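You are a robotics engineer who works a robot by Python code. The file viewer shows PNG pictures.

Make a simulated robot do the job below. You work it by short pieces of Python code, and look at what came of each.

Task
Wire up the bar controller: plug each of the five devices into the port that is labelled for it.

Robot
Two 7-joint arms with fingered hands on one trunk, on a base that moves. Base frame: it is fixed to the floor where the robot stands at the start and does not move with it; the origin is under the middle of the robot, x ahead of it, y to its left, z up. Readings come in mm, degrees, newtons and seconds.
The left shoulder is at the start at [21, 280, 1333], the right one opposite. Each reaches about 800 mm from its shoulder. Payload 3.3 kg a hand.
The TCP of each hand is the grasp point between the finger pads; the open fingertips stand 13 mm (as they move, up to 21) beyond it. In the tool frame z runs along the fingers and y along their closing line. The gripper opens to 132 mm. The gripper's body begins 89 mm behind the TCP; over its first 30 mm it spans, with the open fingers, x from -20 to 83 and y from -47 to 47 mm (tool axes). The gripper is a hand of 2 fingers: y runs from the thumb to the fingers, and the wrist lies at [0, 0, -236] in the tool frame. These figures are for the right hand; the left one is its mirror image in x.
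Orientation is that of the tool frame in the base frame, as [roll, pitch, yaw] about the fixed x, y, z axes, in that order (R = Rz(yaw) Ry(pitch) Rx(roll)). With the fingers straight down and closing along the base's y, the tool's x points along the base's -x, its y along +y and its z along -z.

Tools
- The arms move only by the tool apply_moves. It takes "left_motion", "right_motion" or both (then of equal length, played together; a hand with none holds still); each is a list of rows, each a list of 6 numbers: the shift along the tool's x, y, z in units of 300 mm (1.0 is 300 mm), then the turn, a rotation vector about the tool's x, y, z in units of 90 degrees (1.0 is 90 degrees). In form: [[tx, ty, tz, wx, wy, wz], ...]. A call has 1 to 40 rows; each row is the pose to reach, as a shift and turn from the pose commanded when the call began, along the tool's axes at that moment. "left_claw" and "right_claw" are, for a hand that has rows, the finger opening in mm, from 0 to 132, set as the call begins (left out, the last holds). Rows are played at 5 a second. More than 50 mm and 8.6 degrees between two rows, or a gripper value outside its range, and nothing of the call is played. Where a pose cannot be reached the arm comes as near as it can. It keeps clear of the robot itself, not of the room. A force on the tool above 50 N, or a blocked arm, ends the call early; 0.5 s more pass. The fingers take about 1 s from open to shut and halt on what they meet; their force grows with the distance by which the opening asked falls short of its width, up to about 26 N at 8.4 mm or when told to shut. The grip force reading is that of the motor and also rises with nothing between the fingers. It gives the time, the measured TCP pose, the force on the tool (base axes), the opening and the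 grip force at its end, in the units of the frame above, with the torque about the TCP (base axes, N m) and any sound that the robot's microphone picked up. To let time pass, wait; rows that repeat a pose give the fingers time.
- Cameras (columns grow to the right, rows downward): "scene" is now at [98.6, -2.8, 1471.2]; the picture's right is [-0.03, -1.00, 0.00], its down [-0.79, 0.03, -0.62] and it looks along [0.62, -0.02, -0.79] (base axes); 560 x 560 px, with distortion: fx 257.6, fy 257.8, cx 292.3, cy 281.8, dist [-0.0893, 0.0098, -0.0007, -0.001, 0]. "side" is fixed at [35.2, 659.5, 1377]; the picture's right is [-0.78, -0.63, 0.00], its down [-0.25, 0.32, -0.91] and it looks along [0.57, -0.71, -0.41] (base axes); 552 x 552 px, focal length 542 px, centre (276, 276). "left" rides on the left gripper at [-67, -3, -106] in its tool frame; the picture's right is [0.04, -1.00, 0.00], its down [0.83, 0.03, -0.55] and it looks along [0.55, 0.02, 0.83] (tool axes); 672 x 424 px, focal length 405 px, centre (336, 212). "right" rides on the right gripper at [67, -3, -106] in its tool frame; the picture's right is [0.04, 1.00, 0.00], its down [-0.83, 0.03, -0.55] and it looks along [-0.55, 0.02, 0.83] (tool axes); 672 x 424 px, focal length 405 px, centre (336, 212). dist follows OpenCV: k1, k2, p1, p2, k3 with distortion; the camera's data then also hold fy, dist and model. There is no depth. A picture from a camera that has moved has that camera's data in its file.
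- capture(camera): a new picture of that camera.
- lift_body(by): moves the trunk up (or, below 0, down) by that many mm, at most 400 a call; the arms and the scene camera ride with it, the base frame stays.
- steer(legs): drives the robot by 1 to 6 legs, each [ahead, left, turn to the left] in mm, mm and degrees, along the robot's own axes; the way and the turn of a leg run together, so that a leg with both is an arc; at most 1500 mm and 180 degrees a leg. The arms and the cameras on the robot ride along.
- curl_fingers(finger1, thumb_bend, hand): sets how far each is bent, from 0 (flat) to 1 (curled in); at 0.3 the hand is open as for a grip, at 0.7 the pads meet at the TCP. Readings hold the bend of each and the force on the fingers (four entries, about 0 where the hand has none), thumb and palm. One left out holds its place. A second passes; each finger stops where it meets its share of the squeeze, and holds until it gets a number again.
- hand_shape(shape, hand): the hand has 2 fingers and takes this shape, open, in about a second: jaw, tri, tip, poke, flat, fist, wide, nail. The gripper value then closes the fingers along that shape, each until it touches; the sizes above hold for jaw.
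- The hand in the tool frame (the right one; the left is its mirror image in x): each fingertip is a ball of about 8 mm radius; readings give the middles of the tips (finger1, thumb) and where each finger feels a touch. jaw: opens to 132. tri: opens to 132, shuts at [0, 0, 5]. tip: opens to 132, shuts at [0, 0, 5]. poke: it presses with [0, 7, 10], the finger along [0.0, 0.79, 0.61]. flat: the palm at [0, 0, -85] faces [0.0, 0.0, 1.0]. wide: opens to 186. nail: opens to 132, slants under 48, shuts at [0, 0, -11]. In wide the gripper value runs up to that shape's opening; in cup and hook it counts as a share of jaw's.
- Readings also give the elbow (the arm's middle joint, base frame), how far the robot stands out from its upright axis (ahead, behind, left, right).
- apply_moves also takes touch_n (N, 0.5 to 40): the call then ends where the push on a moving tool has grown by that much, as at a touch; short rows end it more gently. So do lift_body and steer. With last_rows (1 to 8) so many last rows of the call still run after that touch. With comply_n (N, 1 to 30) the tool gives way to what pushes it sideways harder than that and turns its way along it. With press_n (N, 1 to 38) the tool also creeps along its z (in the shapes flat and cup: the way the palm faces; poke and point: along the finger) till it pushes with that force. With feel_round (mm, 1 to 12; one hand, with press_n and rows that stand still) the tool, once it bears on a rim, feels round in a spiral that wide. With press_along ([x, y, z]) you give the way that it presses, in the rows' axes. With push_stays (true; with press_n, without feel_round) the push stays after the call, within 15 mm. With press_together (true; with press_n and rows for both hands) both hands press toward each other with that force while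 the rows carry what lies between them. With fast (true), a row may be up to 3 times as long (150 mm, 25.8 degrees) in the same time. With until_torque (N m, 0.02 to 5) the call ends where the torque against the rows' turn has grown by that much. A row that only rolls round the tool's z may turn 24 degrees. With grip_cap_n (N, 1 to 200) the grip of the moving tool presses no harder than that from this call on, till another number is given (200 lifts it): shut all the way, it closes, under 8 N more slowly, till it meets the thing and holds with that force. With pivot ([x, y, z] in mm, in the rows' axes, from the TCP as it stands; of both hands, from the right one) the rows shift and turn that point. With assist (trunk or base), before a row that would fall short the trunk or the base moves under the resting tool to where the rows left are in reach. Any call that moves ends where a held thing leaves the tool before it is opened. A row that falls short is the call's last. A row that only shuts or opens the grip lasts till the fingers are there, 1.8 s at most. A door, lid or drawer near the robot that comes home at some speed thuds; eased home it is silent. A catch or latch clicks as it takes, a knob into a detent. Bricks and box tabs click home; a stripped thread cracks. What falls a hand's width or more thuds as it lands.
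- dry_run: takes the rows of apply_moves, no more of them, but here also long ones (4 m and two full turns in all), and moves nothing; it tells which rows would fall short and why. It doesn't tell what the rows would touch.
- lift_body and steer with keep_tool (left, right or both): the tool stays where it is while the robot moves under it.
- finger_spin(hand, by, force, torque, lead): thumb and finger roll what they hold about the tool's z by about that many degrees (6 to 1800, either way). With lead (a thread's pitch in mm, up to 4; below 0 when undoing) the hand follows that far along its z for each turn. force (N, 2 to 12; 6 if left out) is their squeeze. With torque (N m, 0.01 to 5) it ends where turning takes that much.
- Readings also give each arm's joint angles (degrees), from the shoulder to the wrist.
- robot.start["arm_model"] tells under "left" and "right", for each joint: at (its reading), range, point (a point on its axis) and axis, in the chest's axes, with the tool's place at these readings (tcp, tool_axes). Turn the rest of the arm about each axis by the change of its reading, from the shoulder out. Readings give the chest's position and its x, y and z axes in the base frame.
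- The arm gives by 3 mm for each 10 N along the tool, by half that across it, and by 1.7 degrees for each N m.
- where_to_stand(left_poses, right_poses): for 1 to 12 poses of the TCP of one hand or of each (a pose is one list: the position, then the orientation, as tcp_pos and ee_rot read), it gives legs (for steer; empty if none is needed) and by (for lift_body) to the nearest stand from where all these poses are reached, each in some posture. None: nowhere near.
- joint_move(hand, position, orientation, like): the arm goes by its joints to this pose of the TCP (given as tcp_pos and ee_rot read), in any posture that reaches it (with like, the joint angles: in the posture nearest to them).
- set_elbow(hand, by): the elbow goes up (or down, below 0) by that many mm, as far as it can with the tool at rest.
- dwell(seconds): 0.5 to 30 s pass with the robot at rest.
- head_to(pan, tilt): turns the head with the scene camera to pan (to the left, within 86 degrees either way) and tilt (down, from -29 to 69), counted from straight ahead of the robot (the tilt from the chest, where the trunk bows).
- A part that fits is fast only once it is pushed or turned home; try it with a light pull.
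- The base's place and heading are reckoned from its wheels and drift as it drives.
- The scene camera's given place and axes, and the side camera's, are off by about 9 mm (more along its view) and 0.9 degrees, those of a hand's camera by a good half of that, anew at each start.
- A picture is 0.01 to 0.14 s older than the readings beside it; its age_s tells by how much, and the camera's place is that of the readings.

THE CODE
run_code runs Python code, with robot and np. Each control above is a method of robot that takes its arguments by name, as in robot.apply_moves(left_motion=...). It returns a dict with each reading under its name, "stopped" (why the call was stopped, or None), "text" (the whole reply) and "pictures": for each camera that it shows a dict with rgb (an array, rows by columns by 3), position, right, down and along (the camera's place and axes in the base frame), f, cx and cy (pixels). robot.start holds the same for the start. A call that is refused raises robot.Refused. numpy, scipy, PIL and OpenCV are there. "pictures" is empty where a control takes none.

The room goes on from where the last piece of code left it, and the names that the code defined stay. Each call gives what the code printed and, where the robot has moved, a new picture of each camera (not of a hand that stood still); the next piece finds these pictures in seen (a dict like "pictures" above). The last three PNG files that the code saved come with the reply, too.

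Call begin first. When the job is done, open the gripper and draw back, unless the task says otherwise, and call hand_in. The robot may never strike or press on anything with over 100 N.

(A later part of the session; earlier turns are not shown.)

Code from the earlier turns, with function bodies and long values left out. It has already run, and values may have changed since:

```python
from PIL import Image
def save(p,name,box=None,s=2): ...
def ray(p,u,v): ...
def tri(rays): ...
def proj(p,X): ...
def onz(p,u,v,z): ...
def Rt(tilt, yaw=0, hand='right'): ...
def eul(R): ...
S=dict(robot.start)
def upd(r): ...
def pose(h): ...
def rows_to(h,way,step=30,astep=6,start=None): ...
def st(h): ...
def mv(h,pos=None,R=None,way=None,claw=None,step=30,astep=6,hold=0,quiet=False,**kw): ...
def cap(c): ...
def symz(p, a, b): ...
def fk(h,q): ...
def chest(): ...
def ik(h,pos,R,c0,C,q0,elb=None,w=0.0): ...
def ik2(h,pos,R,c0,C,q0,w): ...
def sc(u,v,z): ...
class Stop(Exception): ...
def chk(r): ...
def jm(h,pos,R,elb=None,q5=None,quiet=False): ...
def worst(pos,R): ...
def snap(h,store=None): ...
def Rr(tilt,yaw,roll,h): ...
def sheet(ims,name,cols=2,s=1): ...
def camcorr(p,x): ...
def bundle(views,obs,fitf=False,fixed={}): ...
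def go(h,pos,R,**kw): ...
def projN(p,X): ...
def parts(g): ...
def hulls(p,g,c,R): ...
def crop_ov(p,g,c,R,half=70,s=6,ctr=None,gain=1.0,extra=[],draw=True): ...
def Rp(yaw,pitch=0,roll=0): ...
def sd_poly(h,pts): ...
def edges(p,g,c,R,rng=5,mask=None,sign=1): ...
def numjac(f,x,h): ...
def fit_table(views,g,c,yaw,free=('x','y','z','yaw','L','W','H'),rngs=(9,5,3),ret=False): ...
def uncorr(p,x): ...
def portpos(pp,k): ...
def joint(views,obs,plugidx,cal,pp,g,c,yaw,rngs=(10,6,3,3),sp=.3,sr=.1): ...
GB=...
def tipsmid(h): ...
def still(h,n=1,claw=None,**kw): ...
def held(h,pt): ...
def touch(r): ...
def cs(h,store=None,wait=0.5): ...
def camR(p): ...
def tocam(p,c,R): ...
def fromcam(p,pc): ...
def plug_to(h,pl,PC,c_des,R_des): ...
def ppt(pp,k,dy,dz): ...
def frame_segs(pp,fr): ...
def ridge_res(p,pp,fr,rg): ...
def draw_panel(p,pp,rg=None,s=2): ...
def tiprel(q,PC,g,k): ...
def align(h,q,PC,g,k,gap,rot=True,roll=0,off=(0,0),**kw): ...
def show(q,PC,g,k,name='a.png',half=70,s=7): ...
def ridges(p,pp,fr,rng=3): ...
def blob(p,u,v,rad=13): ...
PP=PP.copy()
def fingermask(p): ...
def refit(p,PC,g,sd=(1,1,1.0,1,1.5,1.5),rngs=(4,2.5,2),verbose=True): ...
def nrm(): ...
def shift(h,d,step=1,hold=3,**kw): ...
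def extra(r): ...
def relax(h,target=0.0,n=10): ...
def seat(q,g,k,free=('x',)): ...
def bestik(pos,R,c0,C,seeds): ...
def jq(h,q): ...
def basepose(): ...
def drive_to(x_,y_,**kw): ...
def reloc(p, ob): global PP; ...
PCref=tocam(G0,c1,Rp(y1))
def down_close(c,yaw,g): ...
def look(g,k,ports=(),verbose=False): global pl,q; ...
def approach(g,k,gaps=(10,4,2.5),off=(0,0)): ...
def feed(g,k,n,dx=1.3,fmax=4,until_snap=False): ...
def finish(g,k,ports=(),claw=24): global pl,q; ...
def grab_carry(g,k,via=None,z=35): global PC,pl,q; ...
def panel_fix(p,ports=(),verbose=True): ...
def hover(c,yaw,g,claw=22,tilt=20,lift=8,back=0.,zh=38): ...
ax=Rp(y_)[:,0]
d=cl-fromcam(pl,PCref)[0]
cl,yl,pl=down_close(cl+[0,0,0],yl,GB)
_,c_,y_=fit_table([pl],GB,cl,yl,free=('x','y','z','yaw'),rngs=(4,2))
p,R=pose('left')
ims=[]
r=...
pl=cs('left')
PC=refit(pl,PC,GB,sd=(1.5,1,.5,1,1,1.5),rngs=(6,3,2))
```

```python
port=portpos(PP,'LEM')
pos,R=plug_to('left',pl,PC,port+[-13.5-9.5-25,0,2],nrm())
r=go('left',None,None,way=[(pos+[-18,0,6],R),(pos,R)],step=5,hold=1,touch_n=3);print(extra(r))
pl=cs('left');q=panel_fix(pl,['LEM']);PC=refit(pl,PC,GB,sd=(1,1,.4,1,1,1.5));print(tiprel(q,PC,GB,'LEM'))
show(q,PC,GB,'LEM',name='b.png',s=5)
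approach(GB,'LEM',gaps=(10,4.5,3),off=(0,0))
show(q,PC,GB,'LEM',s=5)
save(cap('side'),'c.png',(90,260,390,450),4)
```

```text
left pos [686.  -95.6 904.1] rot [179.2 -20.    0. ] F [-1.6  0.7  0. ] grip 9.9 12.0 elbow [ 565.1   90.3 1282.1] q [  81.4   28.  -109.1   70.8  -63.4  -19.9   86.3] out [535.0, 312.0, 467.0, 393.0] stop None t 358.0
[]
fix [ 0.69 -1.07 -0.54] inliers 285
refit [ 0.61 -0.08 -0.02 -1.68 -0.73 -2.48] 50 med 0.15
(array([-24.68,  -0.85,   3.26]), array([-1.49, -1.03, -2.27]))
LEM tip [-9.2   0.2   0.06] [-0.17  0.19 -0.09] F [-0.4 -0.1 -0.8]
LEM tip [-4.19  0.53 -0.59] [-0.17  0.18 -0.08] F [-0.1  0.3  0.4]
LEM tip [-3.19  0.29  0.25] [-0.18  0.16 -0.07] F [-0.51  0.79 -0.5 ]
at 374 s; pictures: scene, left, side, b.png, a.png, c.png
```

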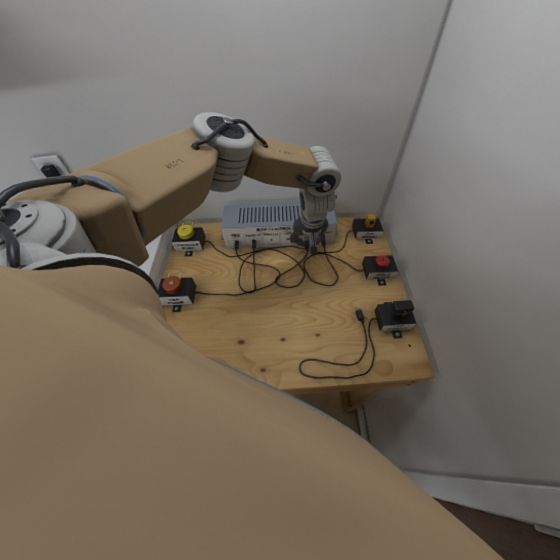

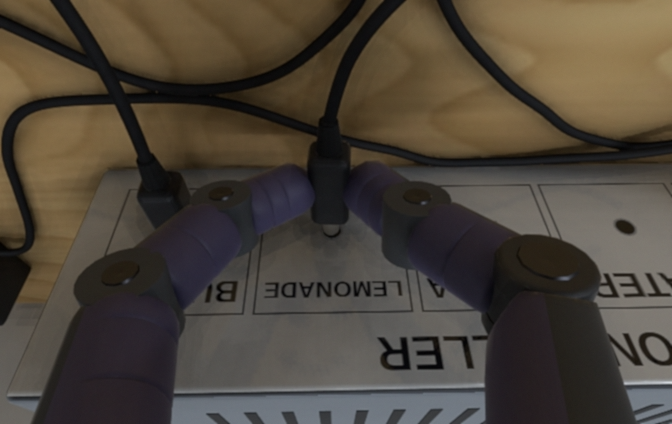

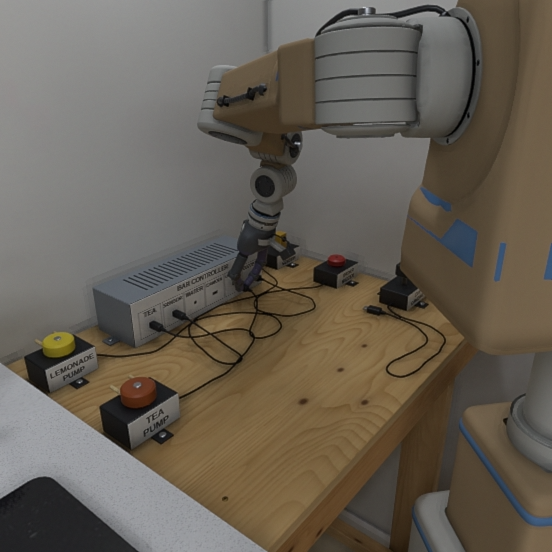

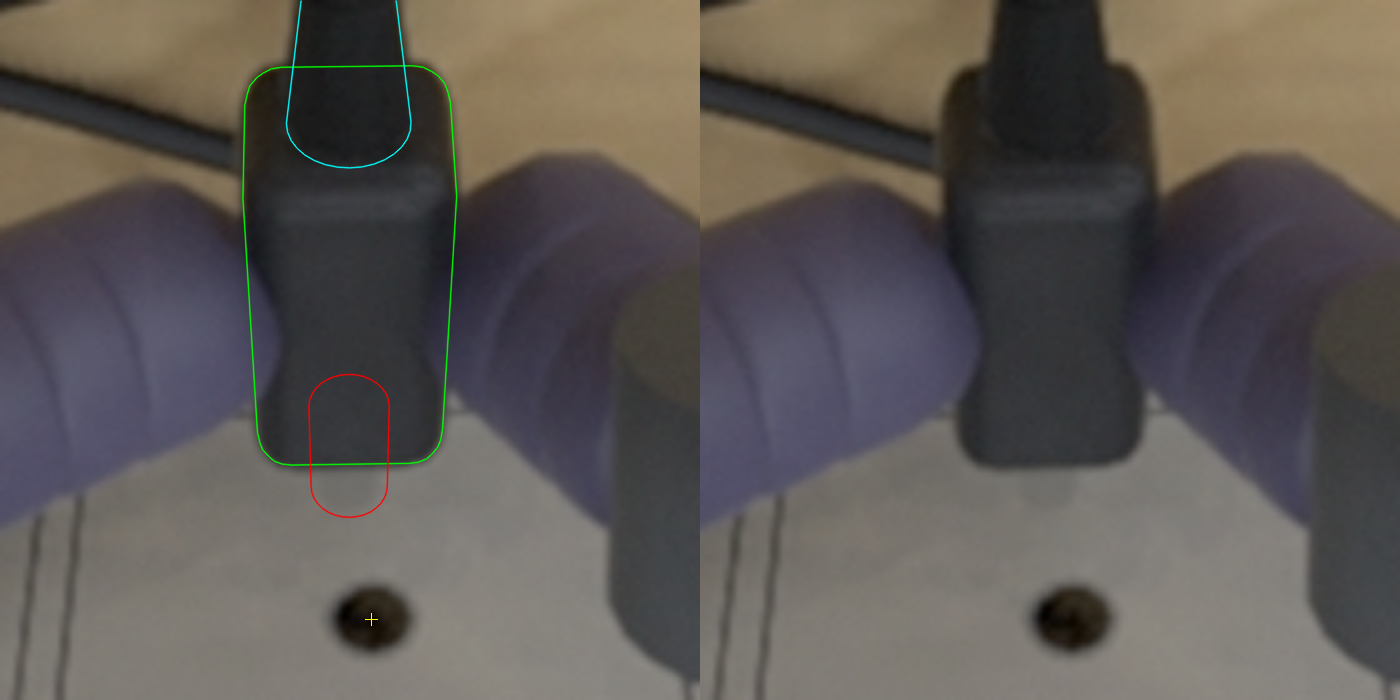

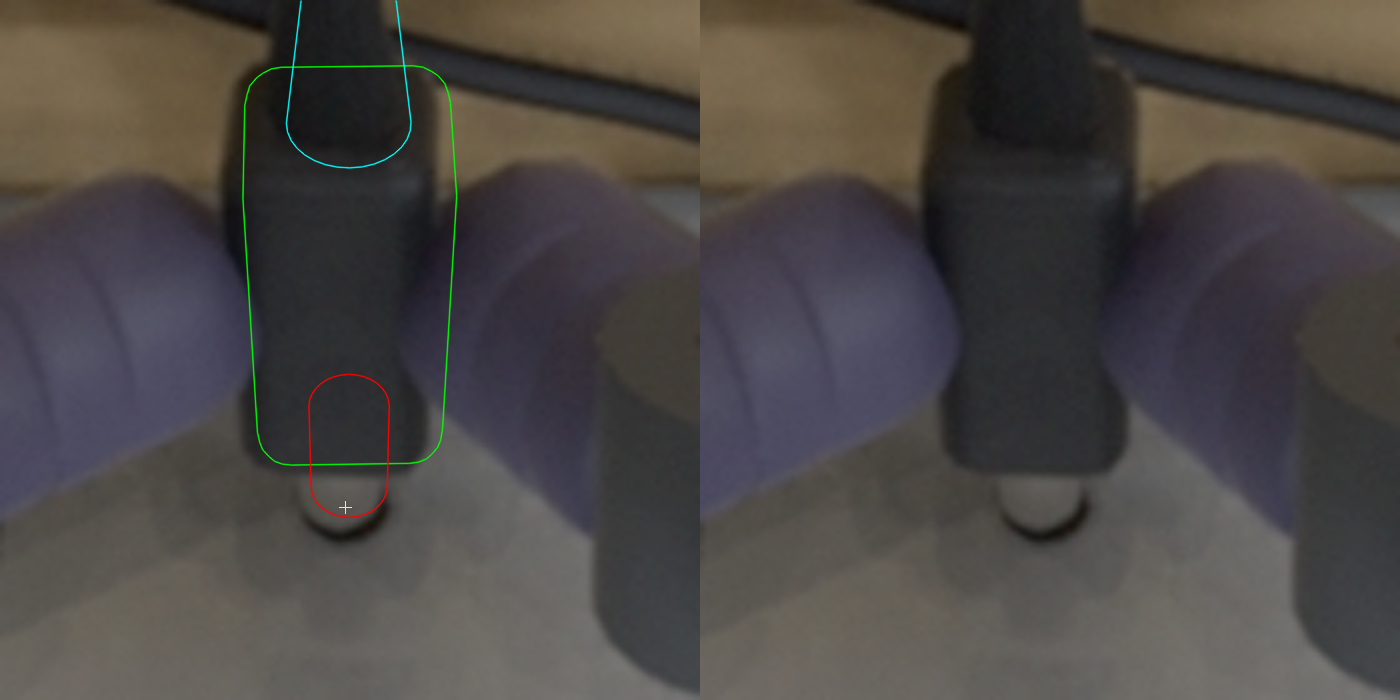

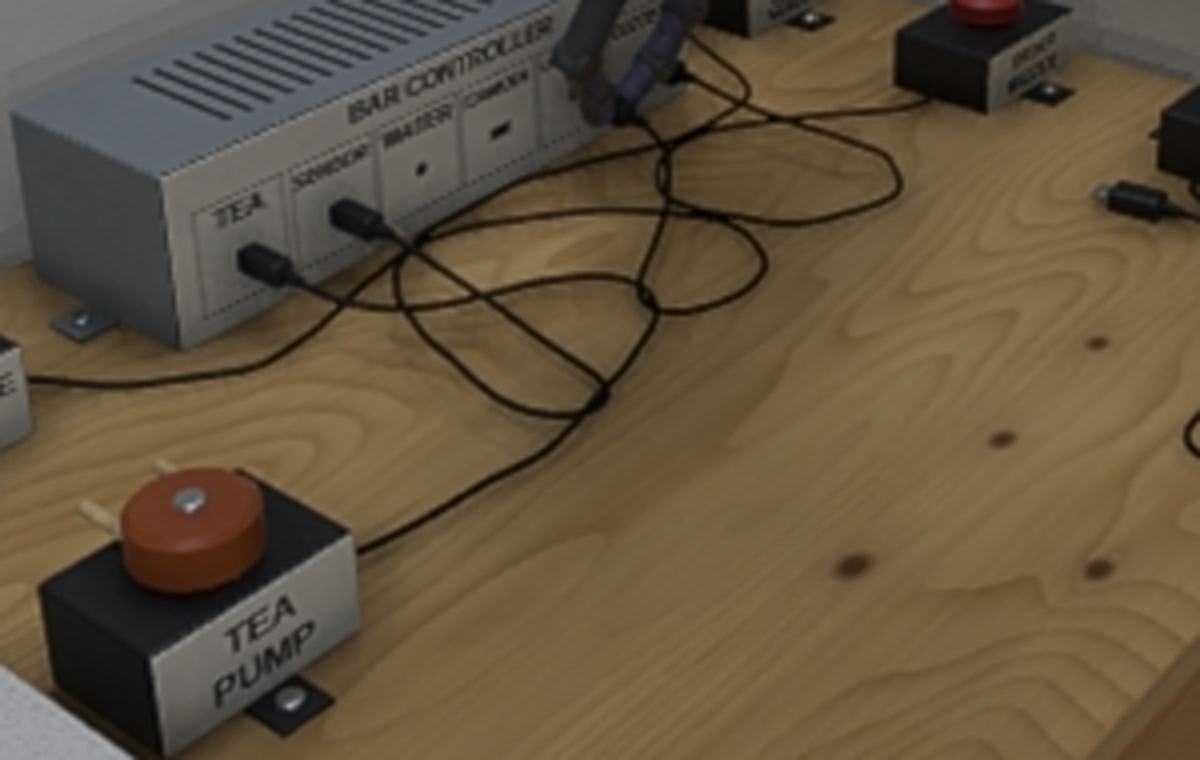

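```python
PCb=PC
PC=(PCb[0]+[-1.2,0,0],PCb[1])
PC=refit(pl,PC,GB,sd=(1,1,.3,2,5,3),rngs=(5,3,2));print(tiprel(q,PC,GB,'LEM'))
show(q,PC,GB,'LEM',name='b.png',s=5)
print(S['left_fingertips'],S['left_finger forces'],S['left_grip_width'],S['left_gripper_force'])
align('left',q,PC,GB,'LEM',4.5,step=6,hold=1,quiet=True)
pl=cs('left');q=panel_fix(pl);PC=refit(pl,PC,GB,sd=(1,1,.3,2,3,3),rngs=(5,3,2));print(tiprel(q,PC,GB,'LEM'))
show(q,PC,GB,'LEM',s=5)
```

```text
refit [ 0.27  0.22  0.02  3.22 -2.11  0.64] 48 med 0.22
(array([-3.06, -0.4 ,  1.25]), array([ 3.04, -1.97,  0.51]))
[[0.4, 12.7, 4.5], [-0.5, -11.2, 4.2]] [10.8, 0.0, 0.0, 0.1, 11.1, 0.1] 9.7 12.0
fix [ 1.   -0.95 -1.09] inliers 263
refit [ 0.45 -0.08  0.06 -1.55 -1.47 -0.34] 45 med 0.21
(array([-4.71, -0.19,  0.38]), array([-1.51, -1.37, -0.12]))
at 376 s; pictures: scene, left, side, b.png, a.png
```

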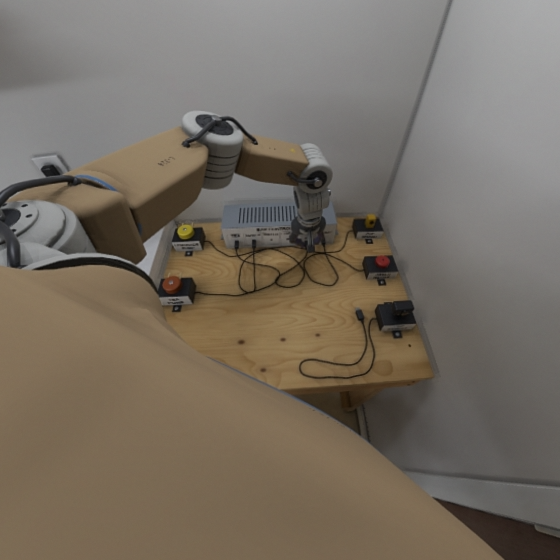

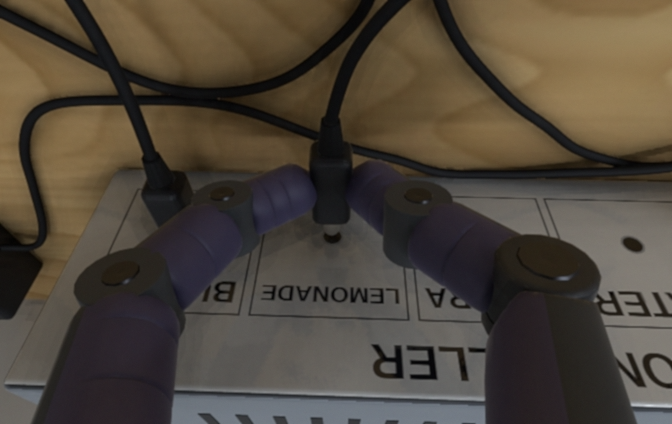

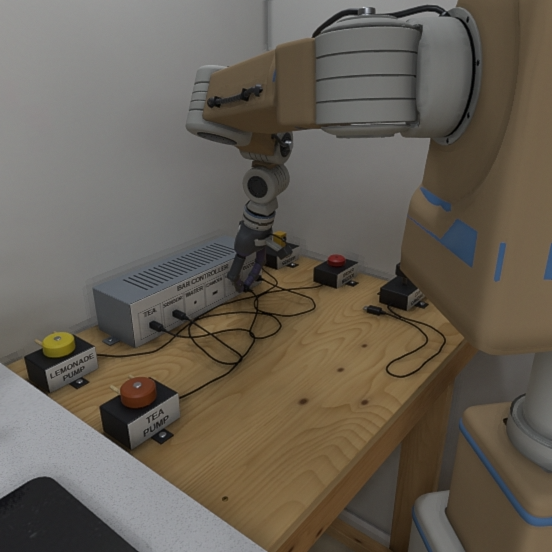

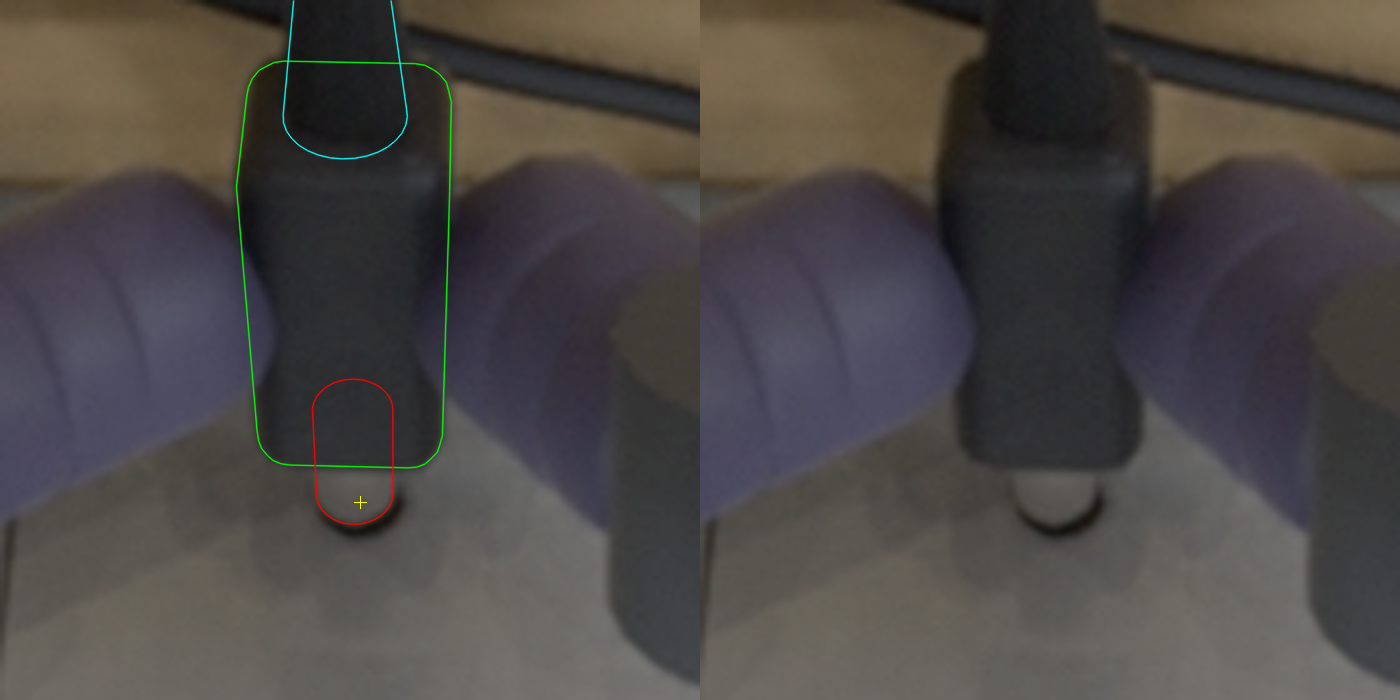

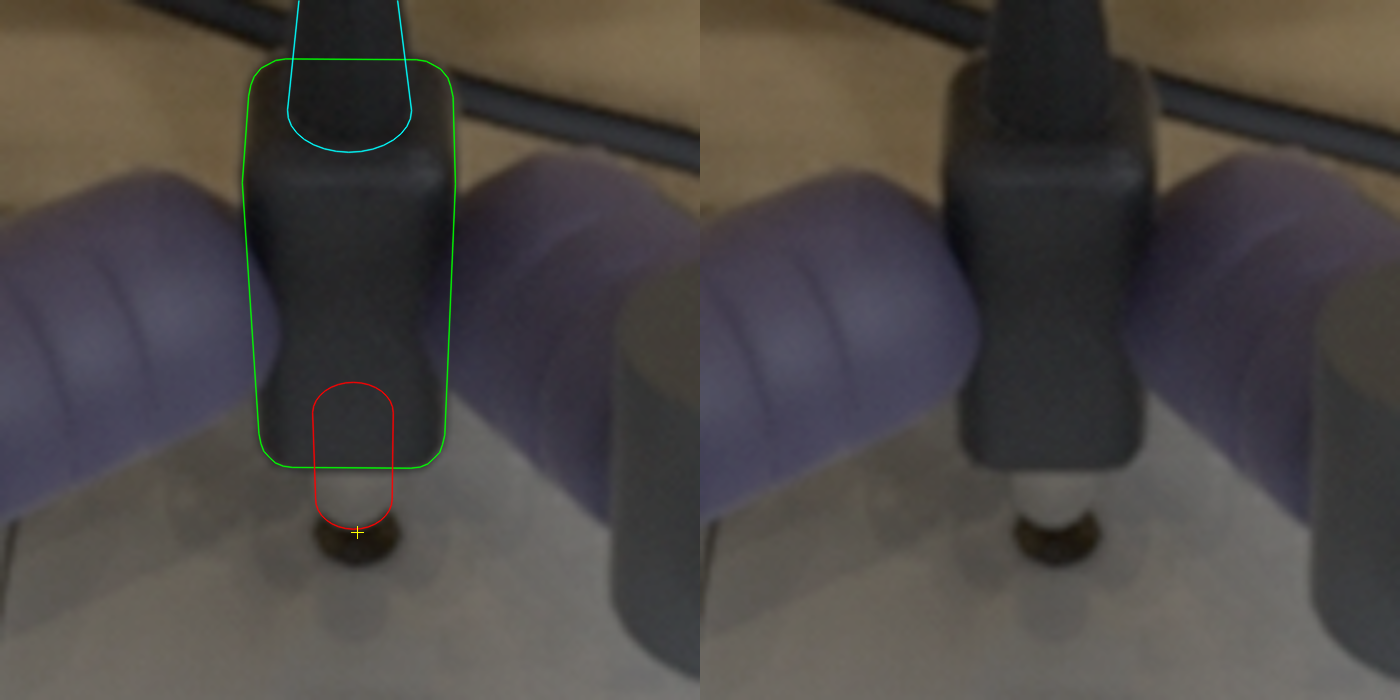

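```python
PC=(PC[0],PC[1]@Rp(0,-4.3,0))
PC=refit(pl,PC,GB,sd=(1,1,.3,2,.3,3),rngs=(4,3,2));print(tiprel(q,PC,GB,'LEM'))
align('left',q,PC,GB,'LEM',5,step=6,hold=1,quiet=True)
pl=cs('left');q=panel_fix(pl);PC=refit(pl,PC,GB,sd=(1,1,.3,2,.7,3),rngs=(5,3,2));print(tiprel(q,PC,GB,'LEM'));st('left')
show(q,PC,GB,'LEM',s=5)
```

```text
refit [-0.   -0.42  0.1   0.32  0.04 -0.04] 43 med 0.17
(array([-5.  , -0.17,  1.7 ]), array([-1.19, -5.62, -0.04]))
fix [ 0.77 -1.54 -0.18] inliers 267
refit [ 0.01  0.2   0.26 -1.55  0.51  0.14] 49 med 0.32
(array([-4.76, -0.13, -0.46]), array([-1.62,  0.36,  0.03]))
left pos [707.  -96.3 902.5] rot [179.1 -11.2   1.8] F [0.6 0.7 1. ] grip 9.6 12.2 elbow [ 560.4   74.5 1278.3] q [  81.    24.6 -108.3   51.5  -63.2   -3.8   74.2] out [555.0, 312.0, 447.0, 393.0] stop None t 379.0
at 379 s; pictures: scene, left, side, a.png
```

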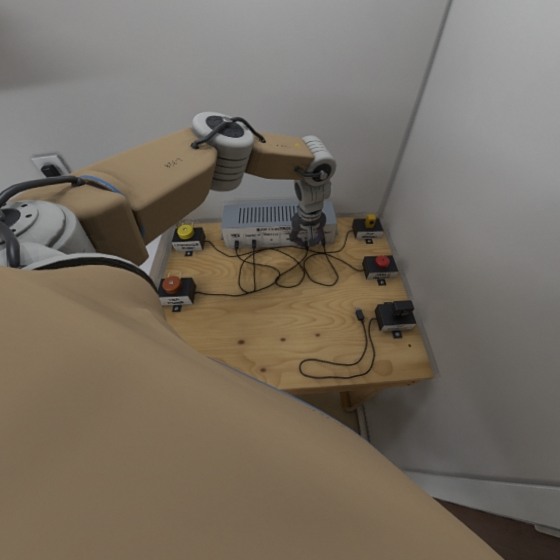

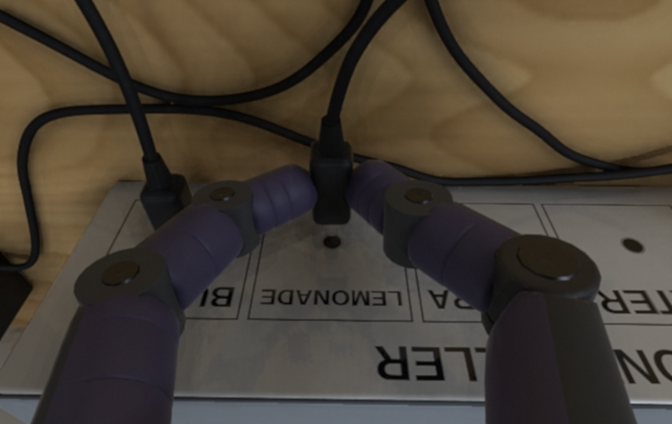

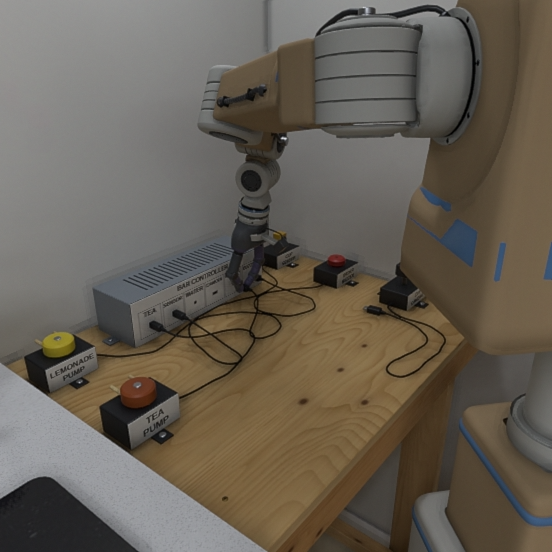

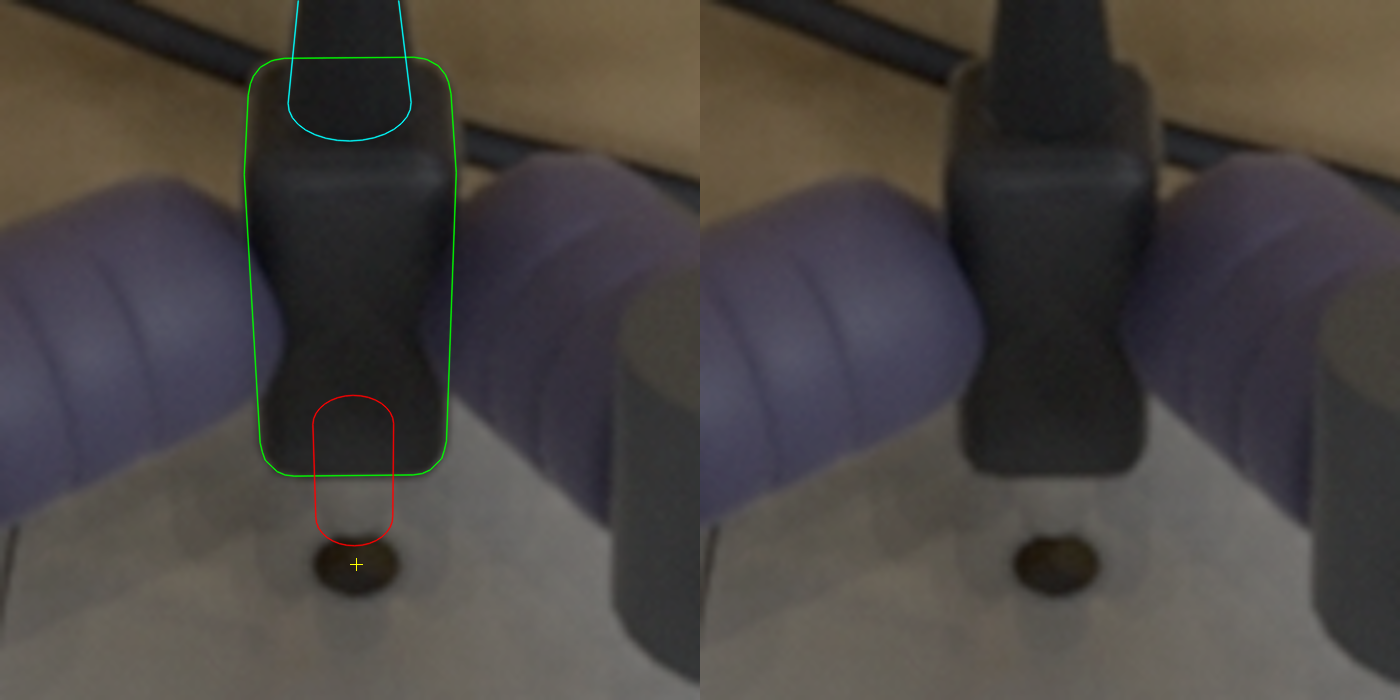

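```python
shift('left',[2.5,0.1,.5],hold=1);look(GB,'LEM')
feed(GB,'LEM',5,fmax=5)
show(q,PC,GB,'LEM',s=5)
```

```text
LEM tip [-2.28 -0.13  0.34] [-1.65  0.35  0.04] F [-0.5   0.39 -0.5 ]
LEM tip [-1.16  0.19  0.63] [-1.65  0.38  0.03] F [-0.7   0.29 -1.2 ]
LEM tip [ 0.22 -0.11  0.57] [-1.63  0.36  0.06] F [-1.81  0.88  0.4 ]
LEM tip [ 1.21 -0.   -0.01] [-1.58  0.38  0.06] F [-2.92  1.37 -0.4 ]
LEM tip [1.97 0.18 0.44] [-1.59  0.43  0.  ] F [-4.5   0.35  0.6 ]
LEM tip [ 2.91 -0.26 -0.01] [-1.51  0.48  0.  ] F [-6.43  2.62  0.  ]
at 394 s; pictures: scene, left, side, a.png
```

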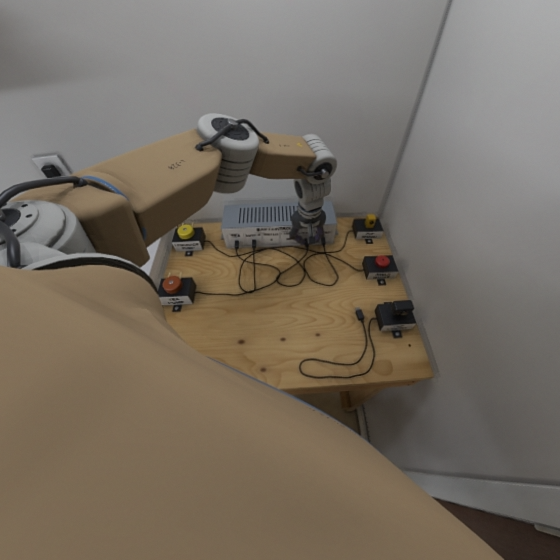

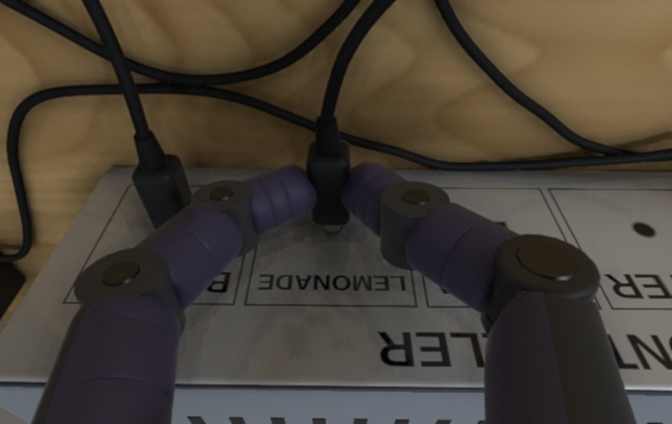

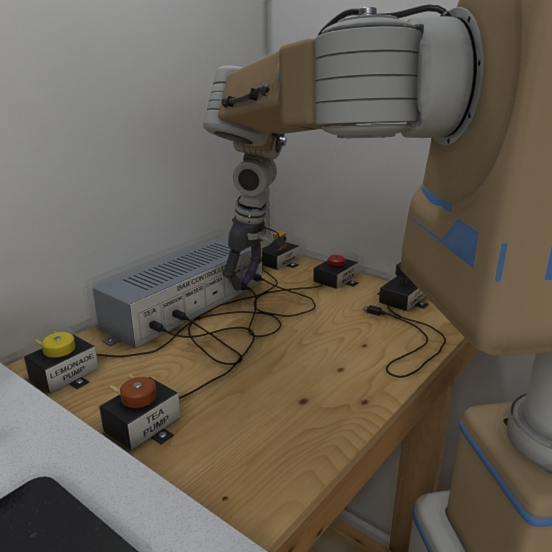

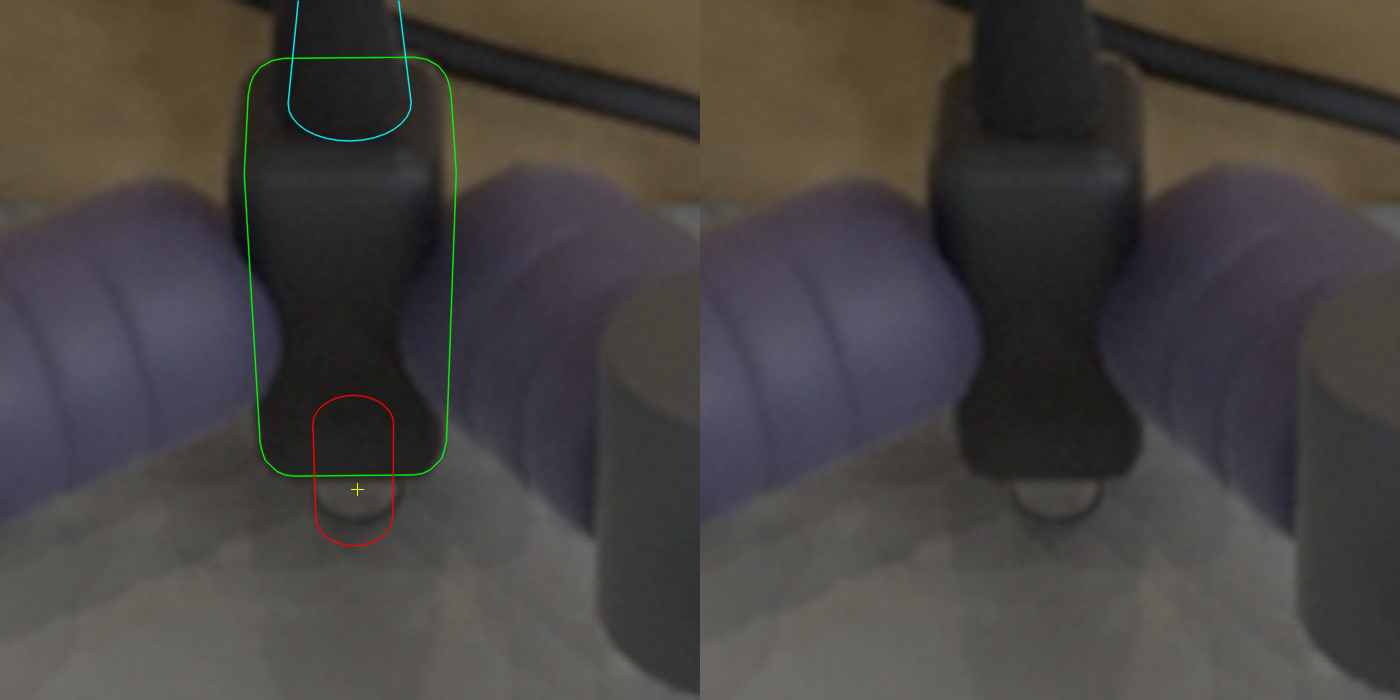

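```python
shift('left',[0,.6,0],hold=1)
feed(GB,'LEM',11,dx=1.3,fmax=17,until_snap=True)
show(q,PC,GB,'LEM',s=5)
```

```text
LEM tip [ 3.4  -0.12 -0.39] [-1.54  0.56 -0.07] F [-6.31  0.83  1.  ]
LEM tip [ 3.76 -0.05  0.62] [-1.55  0.61 -0.08] F [-7.41  1.01  0.3 ]
LEM tip [4.56 0.01 0.93] [-1.57  0.66 -0.09] F [-8.81  0.7   1.  ]
LEM tip [5.11 0.04 0.74] [-1.56  0.69 -0.14] F [-9.51  1.19  1.6 ]
LEM tip [7.87 0.13 0.46] [-1.59  0.61 -0.14] F [-8.61  0.9   0.2 ]
    ['heard: snap']
at 402 s; pictures: scene, left, side, a.png
```

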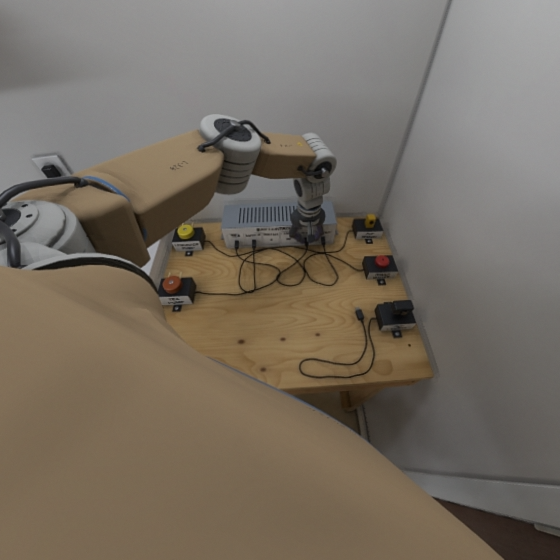

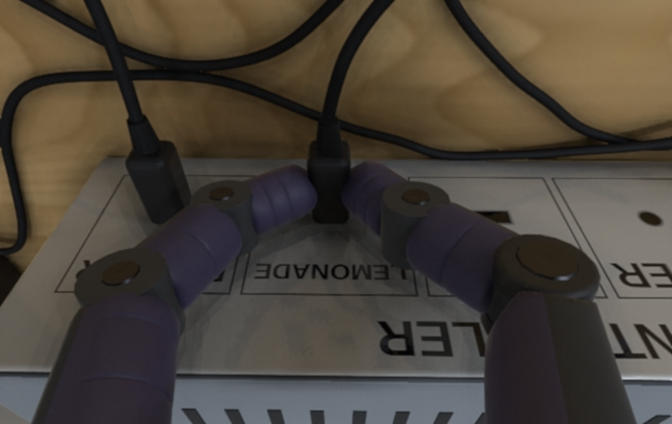

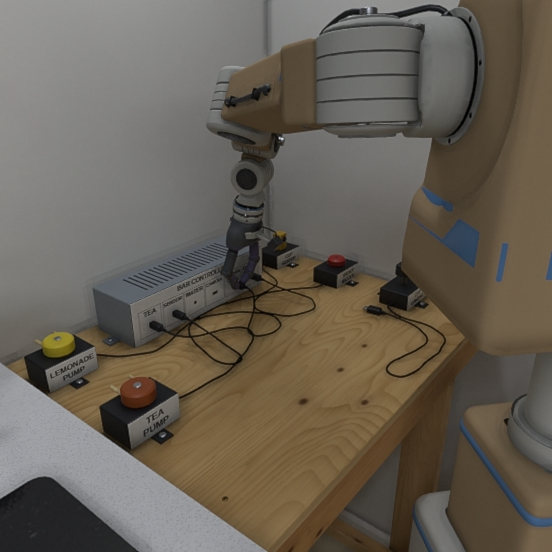

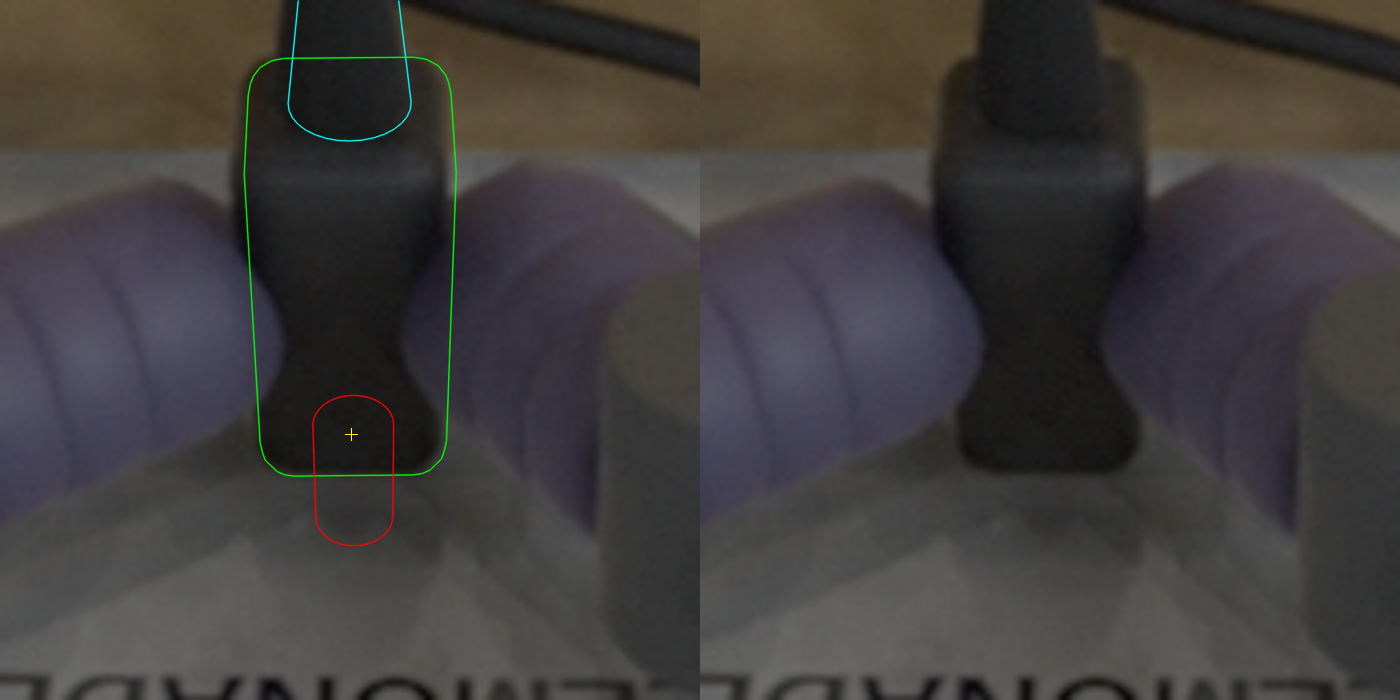

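```python
feed(GB,'LEM',3,dx=1.1,fmax=13)
finish(GB,'LEM',claw=22)
save(cap('side'),'c.png',(90,230,450,450),4)
```

```text
LEM tip [ 8.2  -0.06  0.82] [-1.54  0.69 -0.1 ] F [-9.11  0.69 -0.1 ]
LEM tip [9.2  0.11 0.38] [-1.61  0.72 -0.16] F [-9.1   0.19  1.1 ]
LEM tip [9.4  0.22 0.54] [-1.56  0.79 -0.15] F [-11.51   0.46  -0.1 ]
LEM tip [9.61 0.2  0.13] [-1.58  0.81 -0.19] F [-14.21   0.63   0.5 ]
  F [-14.01   1.03   0.4 ][]  F [-9.6  -0.01 -0.1 ][]  F [-5.69 -0.67 -1.6 ][]  F [-2.79 -0.73 -0.6 ][]  F [-1.29 -1.22 -0.9 ][]  F [ 1.21 -1.09  0.  ]
left pos [720.4 -95.3 902.4] rot [178.9 -11.2   1.8] F [-0.5 -0.8 -0.9] grip 21.1 0.0 elbow [ 553.4   65.1 1278.3] q [  80.7   22.9 -109.    45.6  -62.6   -1.2   70.8] out [566.0, 312.0, 438.0, 393.0] stop None t 418.7
[]
fix [ 0.42 -0.92 -0.77] inliers 281
{'x': 722.37, 'y': -95.4} rms 0.38 [74]
LEM gap of body to panel [ 0.52 -0.45  0.  ]
at 421 s; pictures: scene, left, side, a.png, c.png
```

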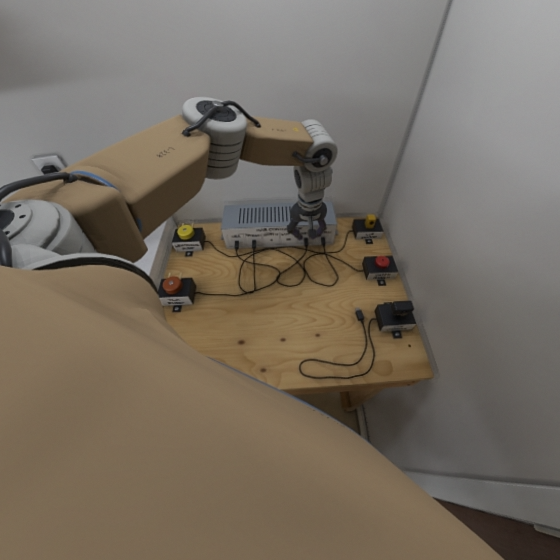

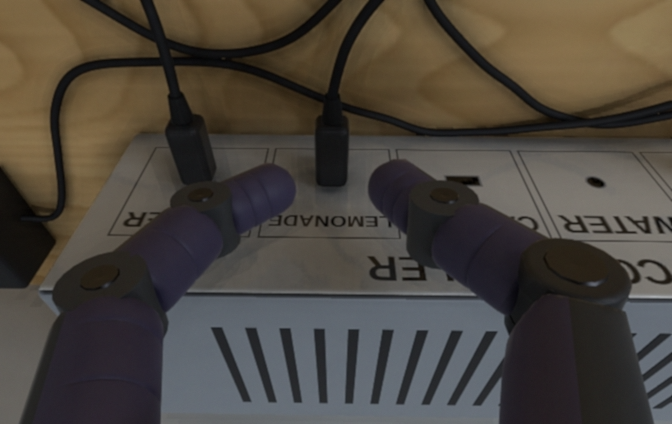

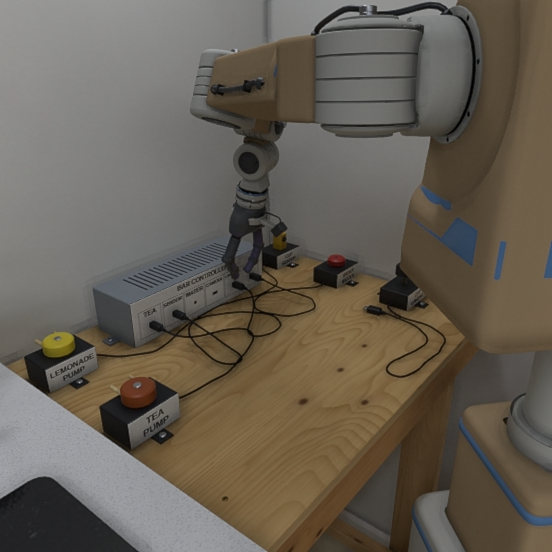

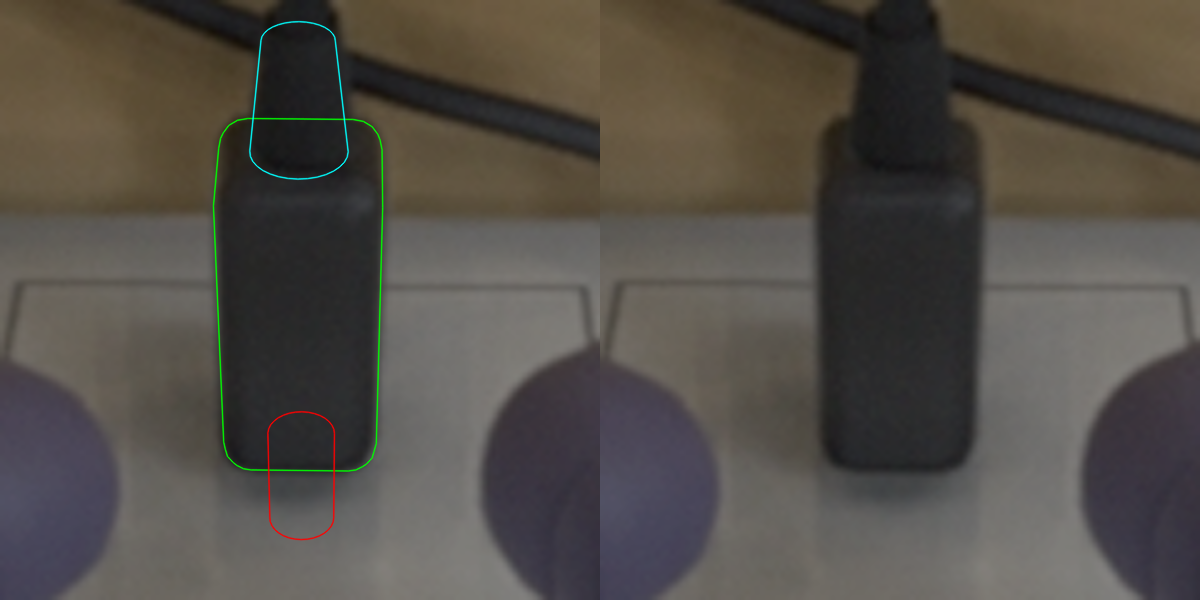

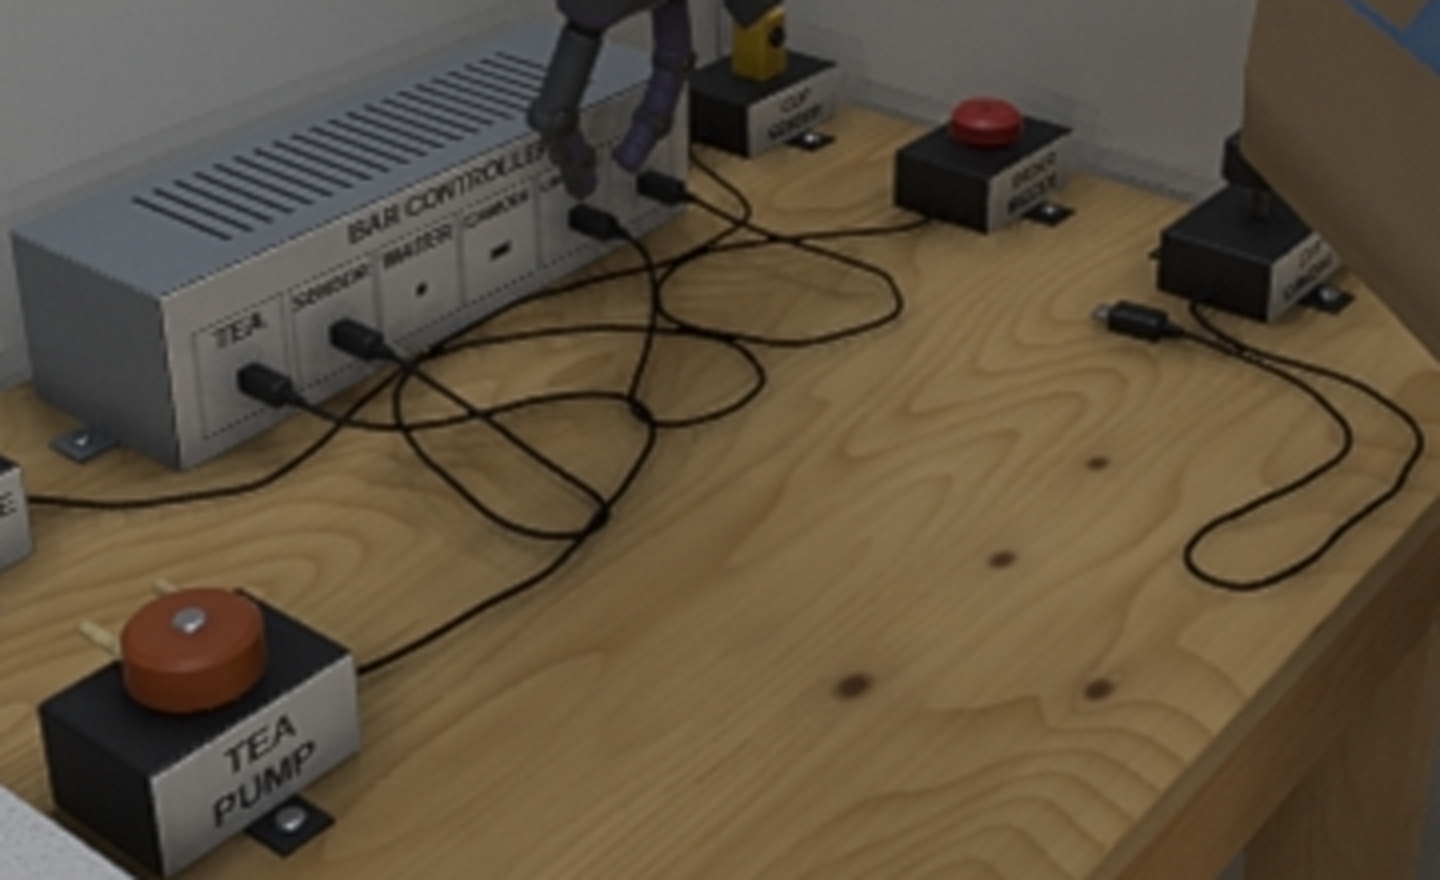

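```python
p,R=pose('left')
CV=[]
go('left',None,None,way=[(p+[-30,0,30],R),([600,-130,985],Rt(15,0,'left')),([500,-190,985],Rt(8,0,'left'))],claw=40,hold=1);cs('left',CV)
go('left',[480,-175,925],Rt(22,-50,'left'),hold=1);cs('left',CV)
sheet([p['rgb'] for p in CV],'a.png',1,2)
```

```text
left pos [ 500.7 -189.6  985.8] rot [-179.8   -7.8    0.1] F [-0.5 -0.2  0.1] grip 39.0 0.0 elbow [ 511.    -8.  1362.4] q [  98.3    5.4 -115.1   83.2  -71.     4.   120.6] out [475.0, 312.0, 349.0, 394.0] stop None t 423.0
left pos [ 479.7 -176.   924.4] rot [-179.9  -22.1  -50.2] F [ 0.1  0.  -0.3] grip 39.0 0.1 elbow [ 533.2   14.7 1329.5] q [  93.1   11.8 -125.5  106.5  -53.2  -28.6   83.5] out [421.0, 312.0, 380.0, 393.0] stop None t 425.7
at 426 s; pictures: scene, left, side, a.png
```

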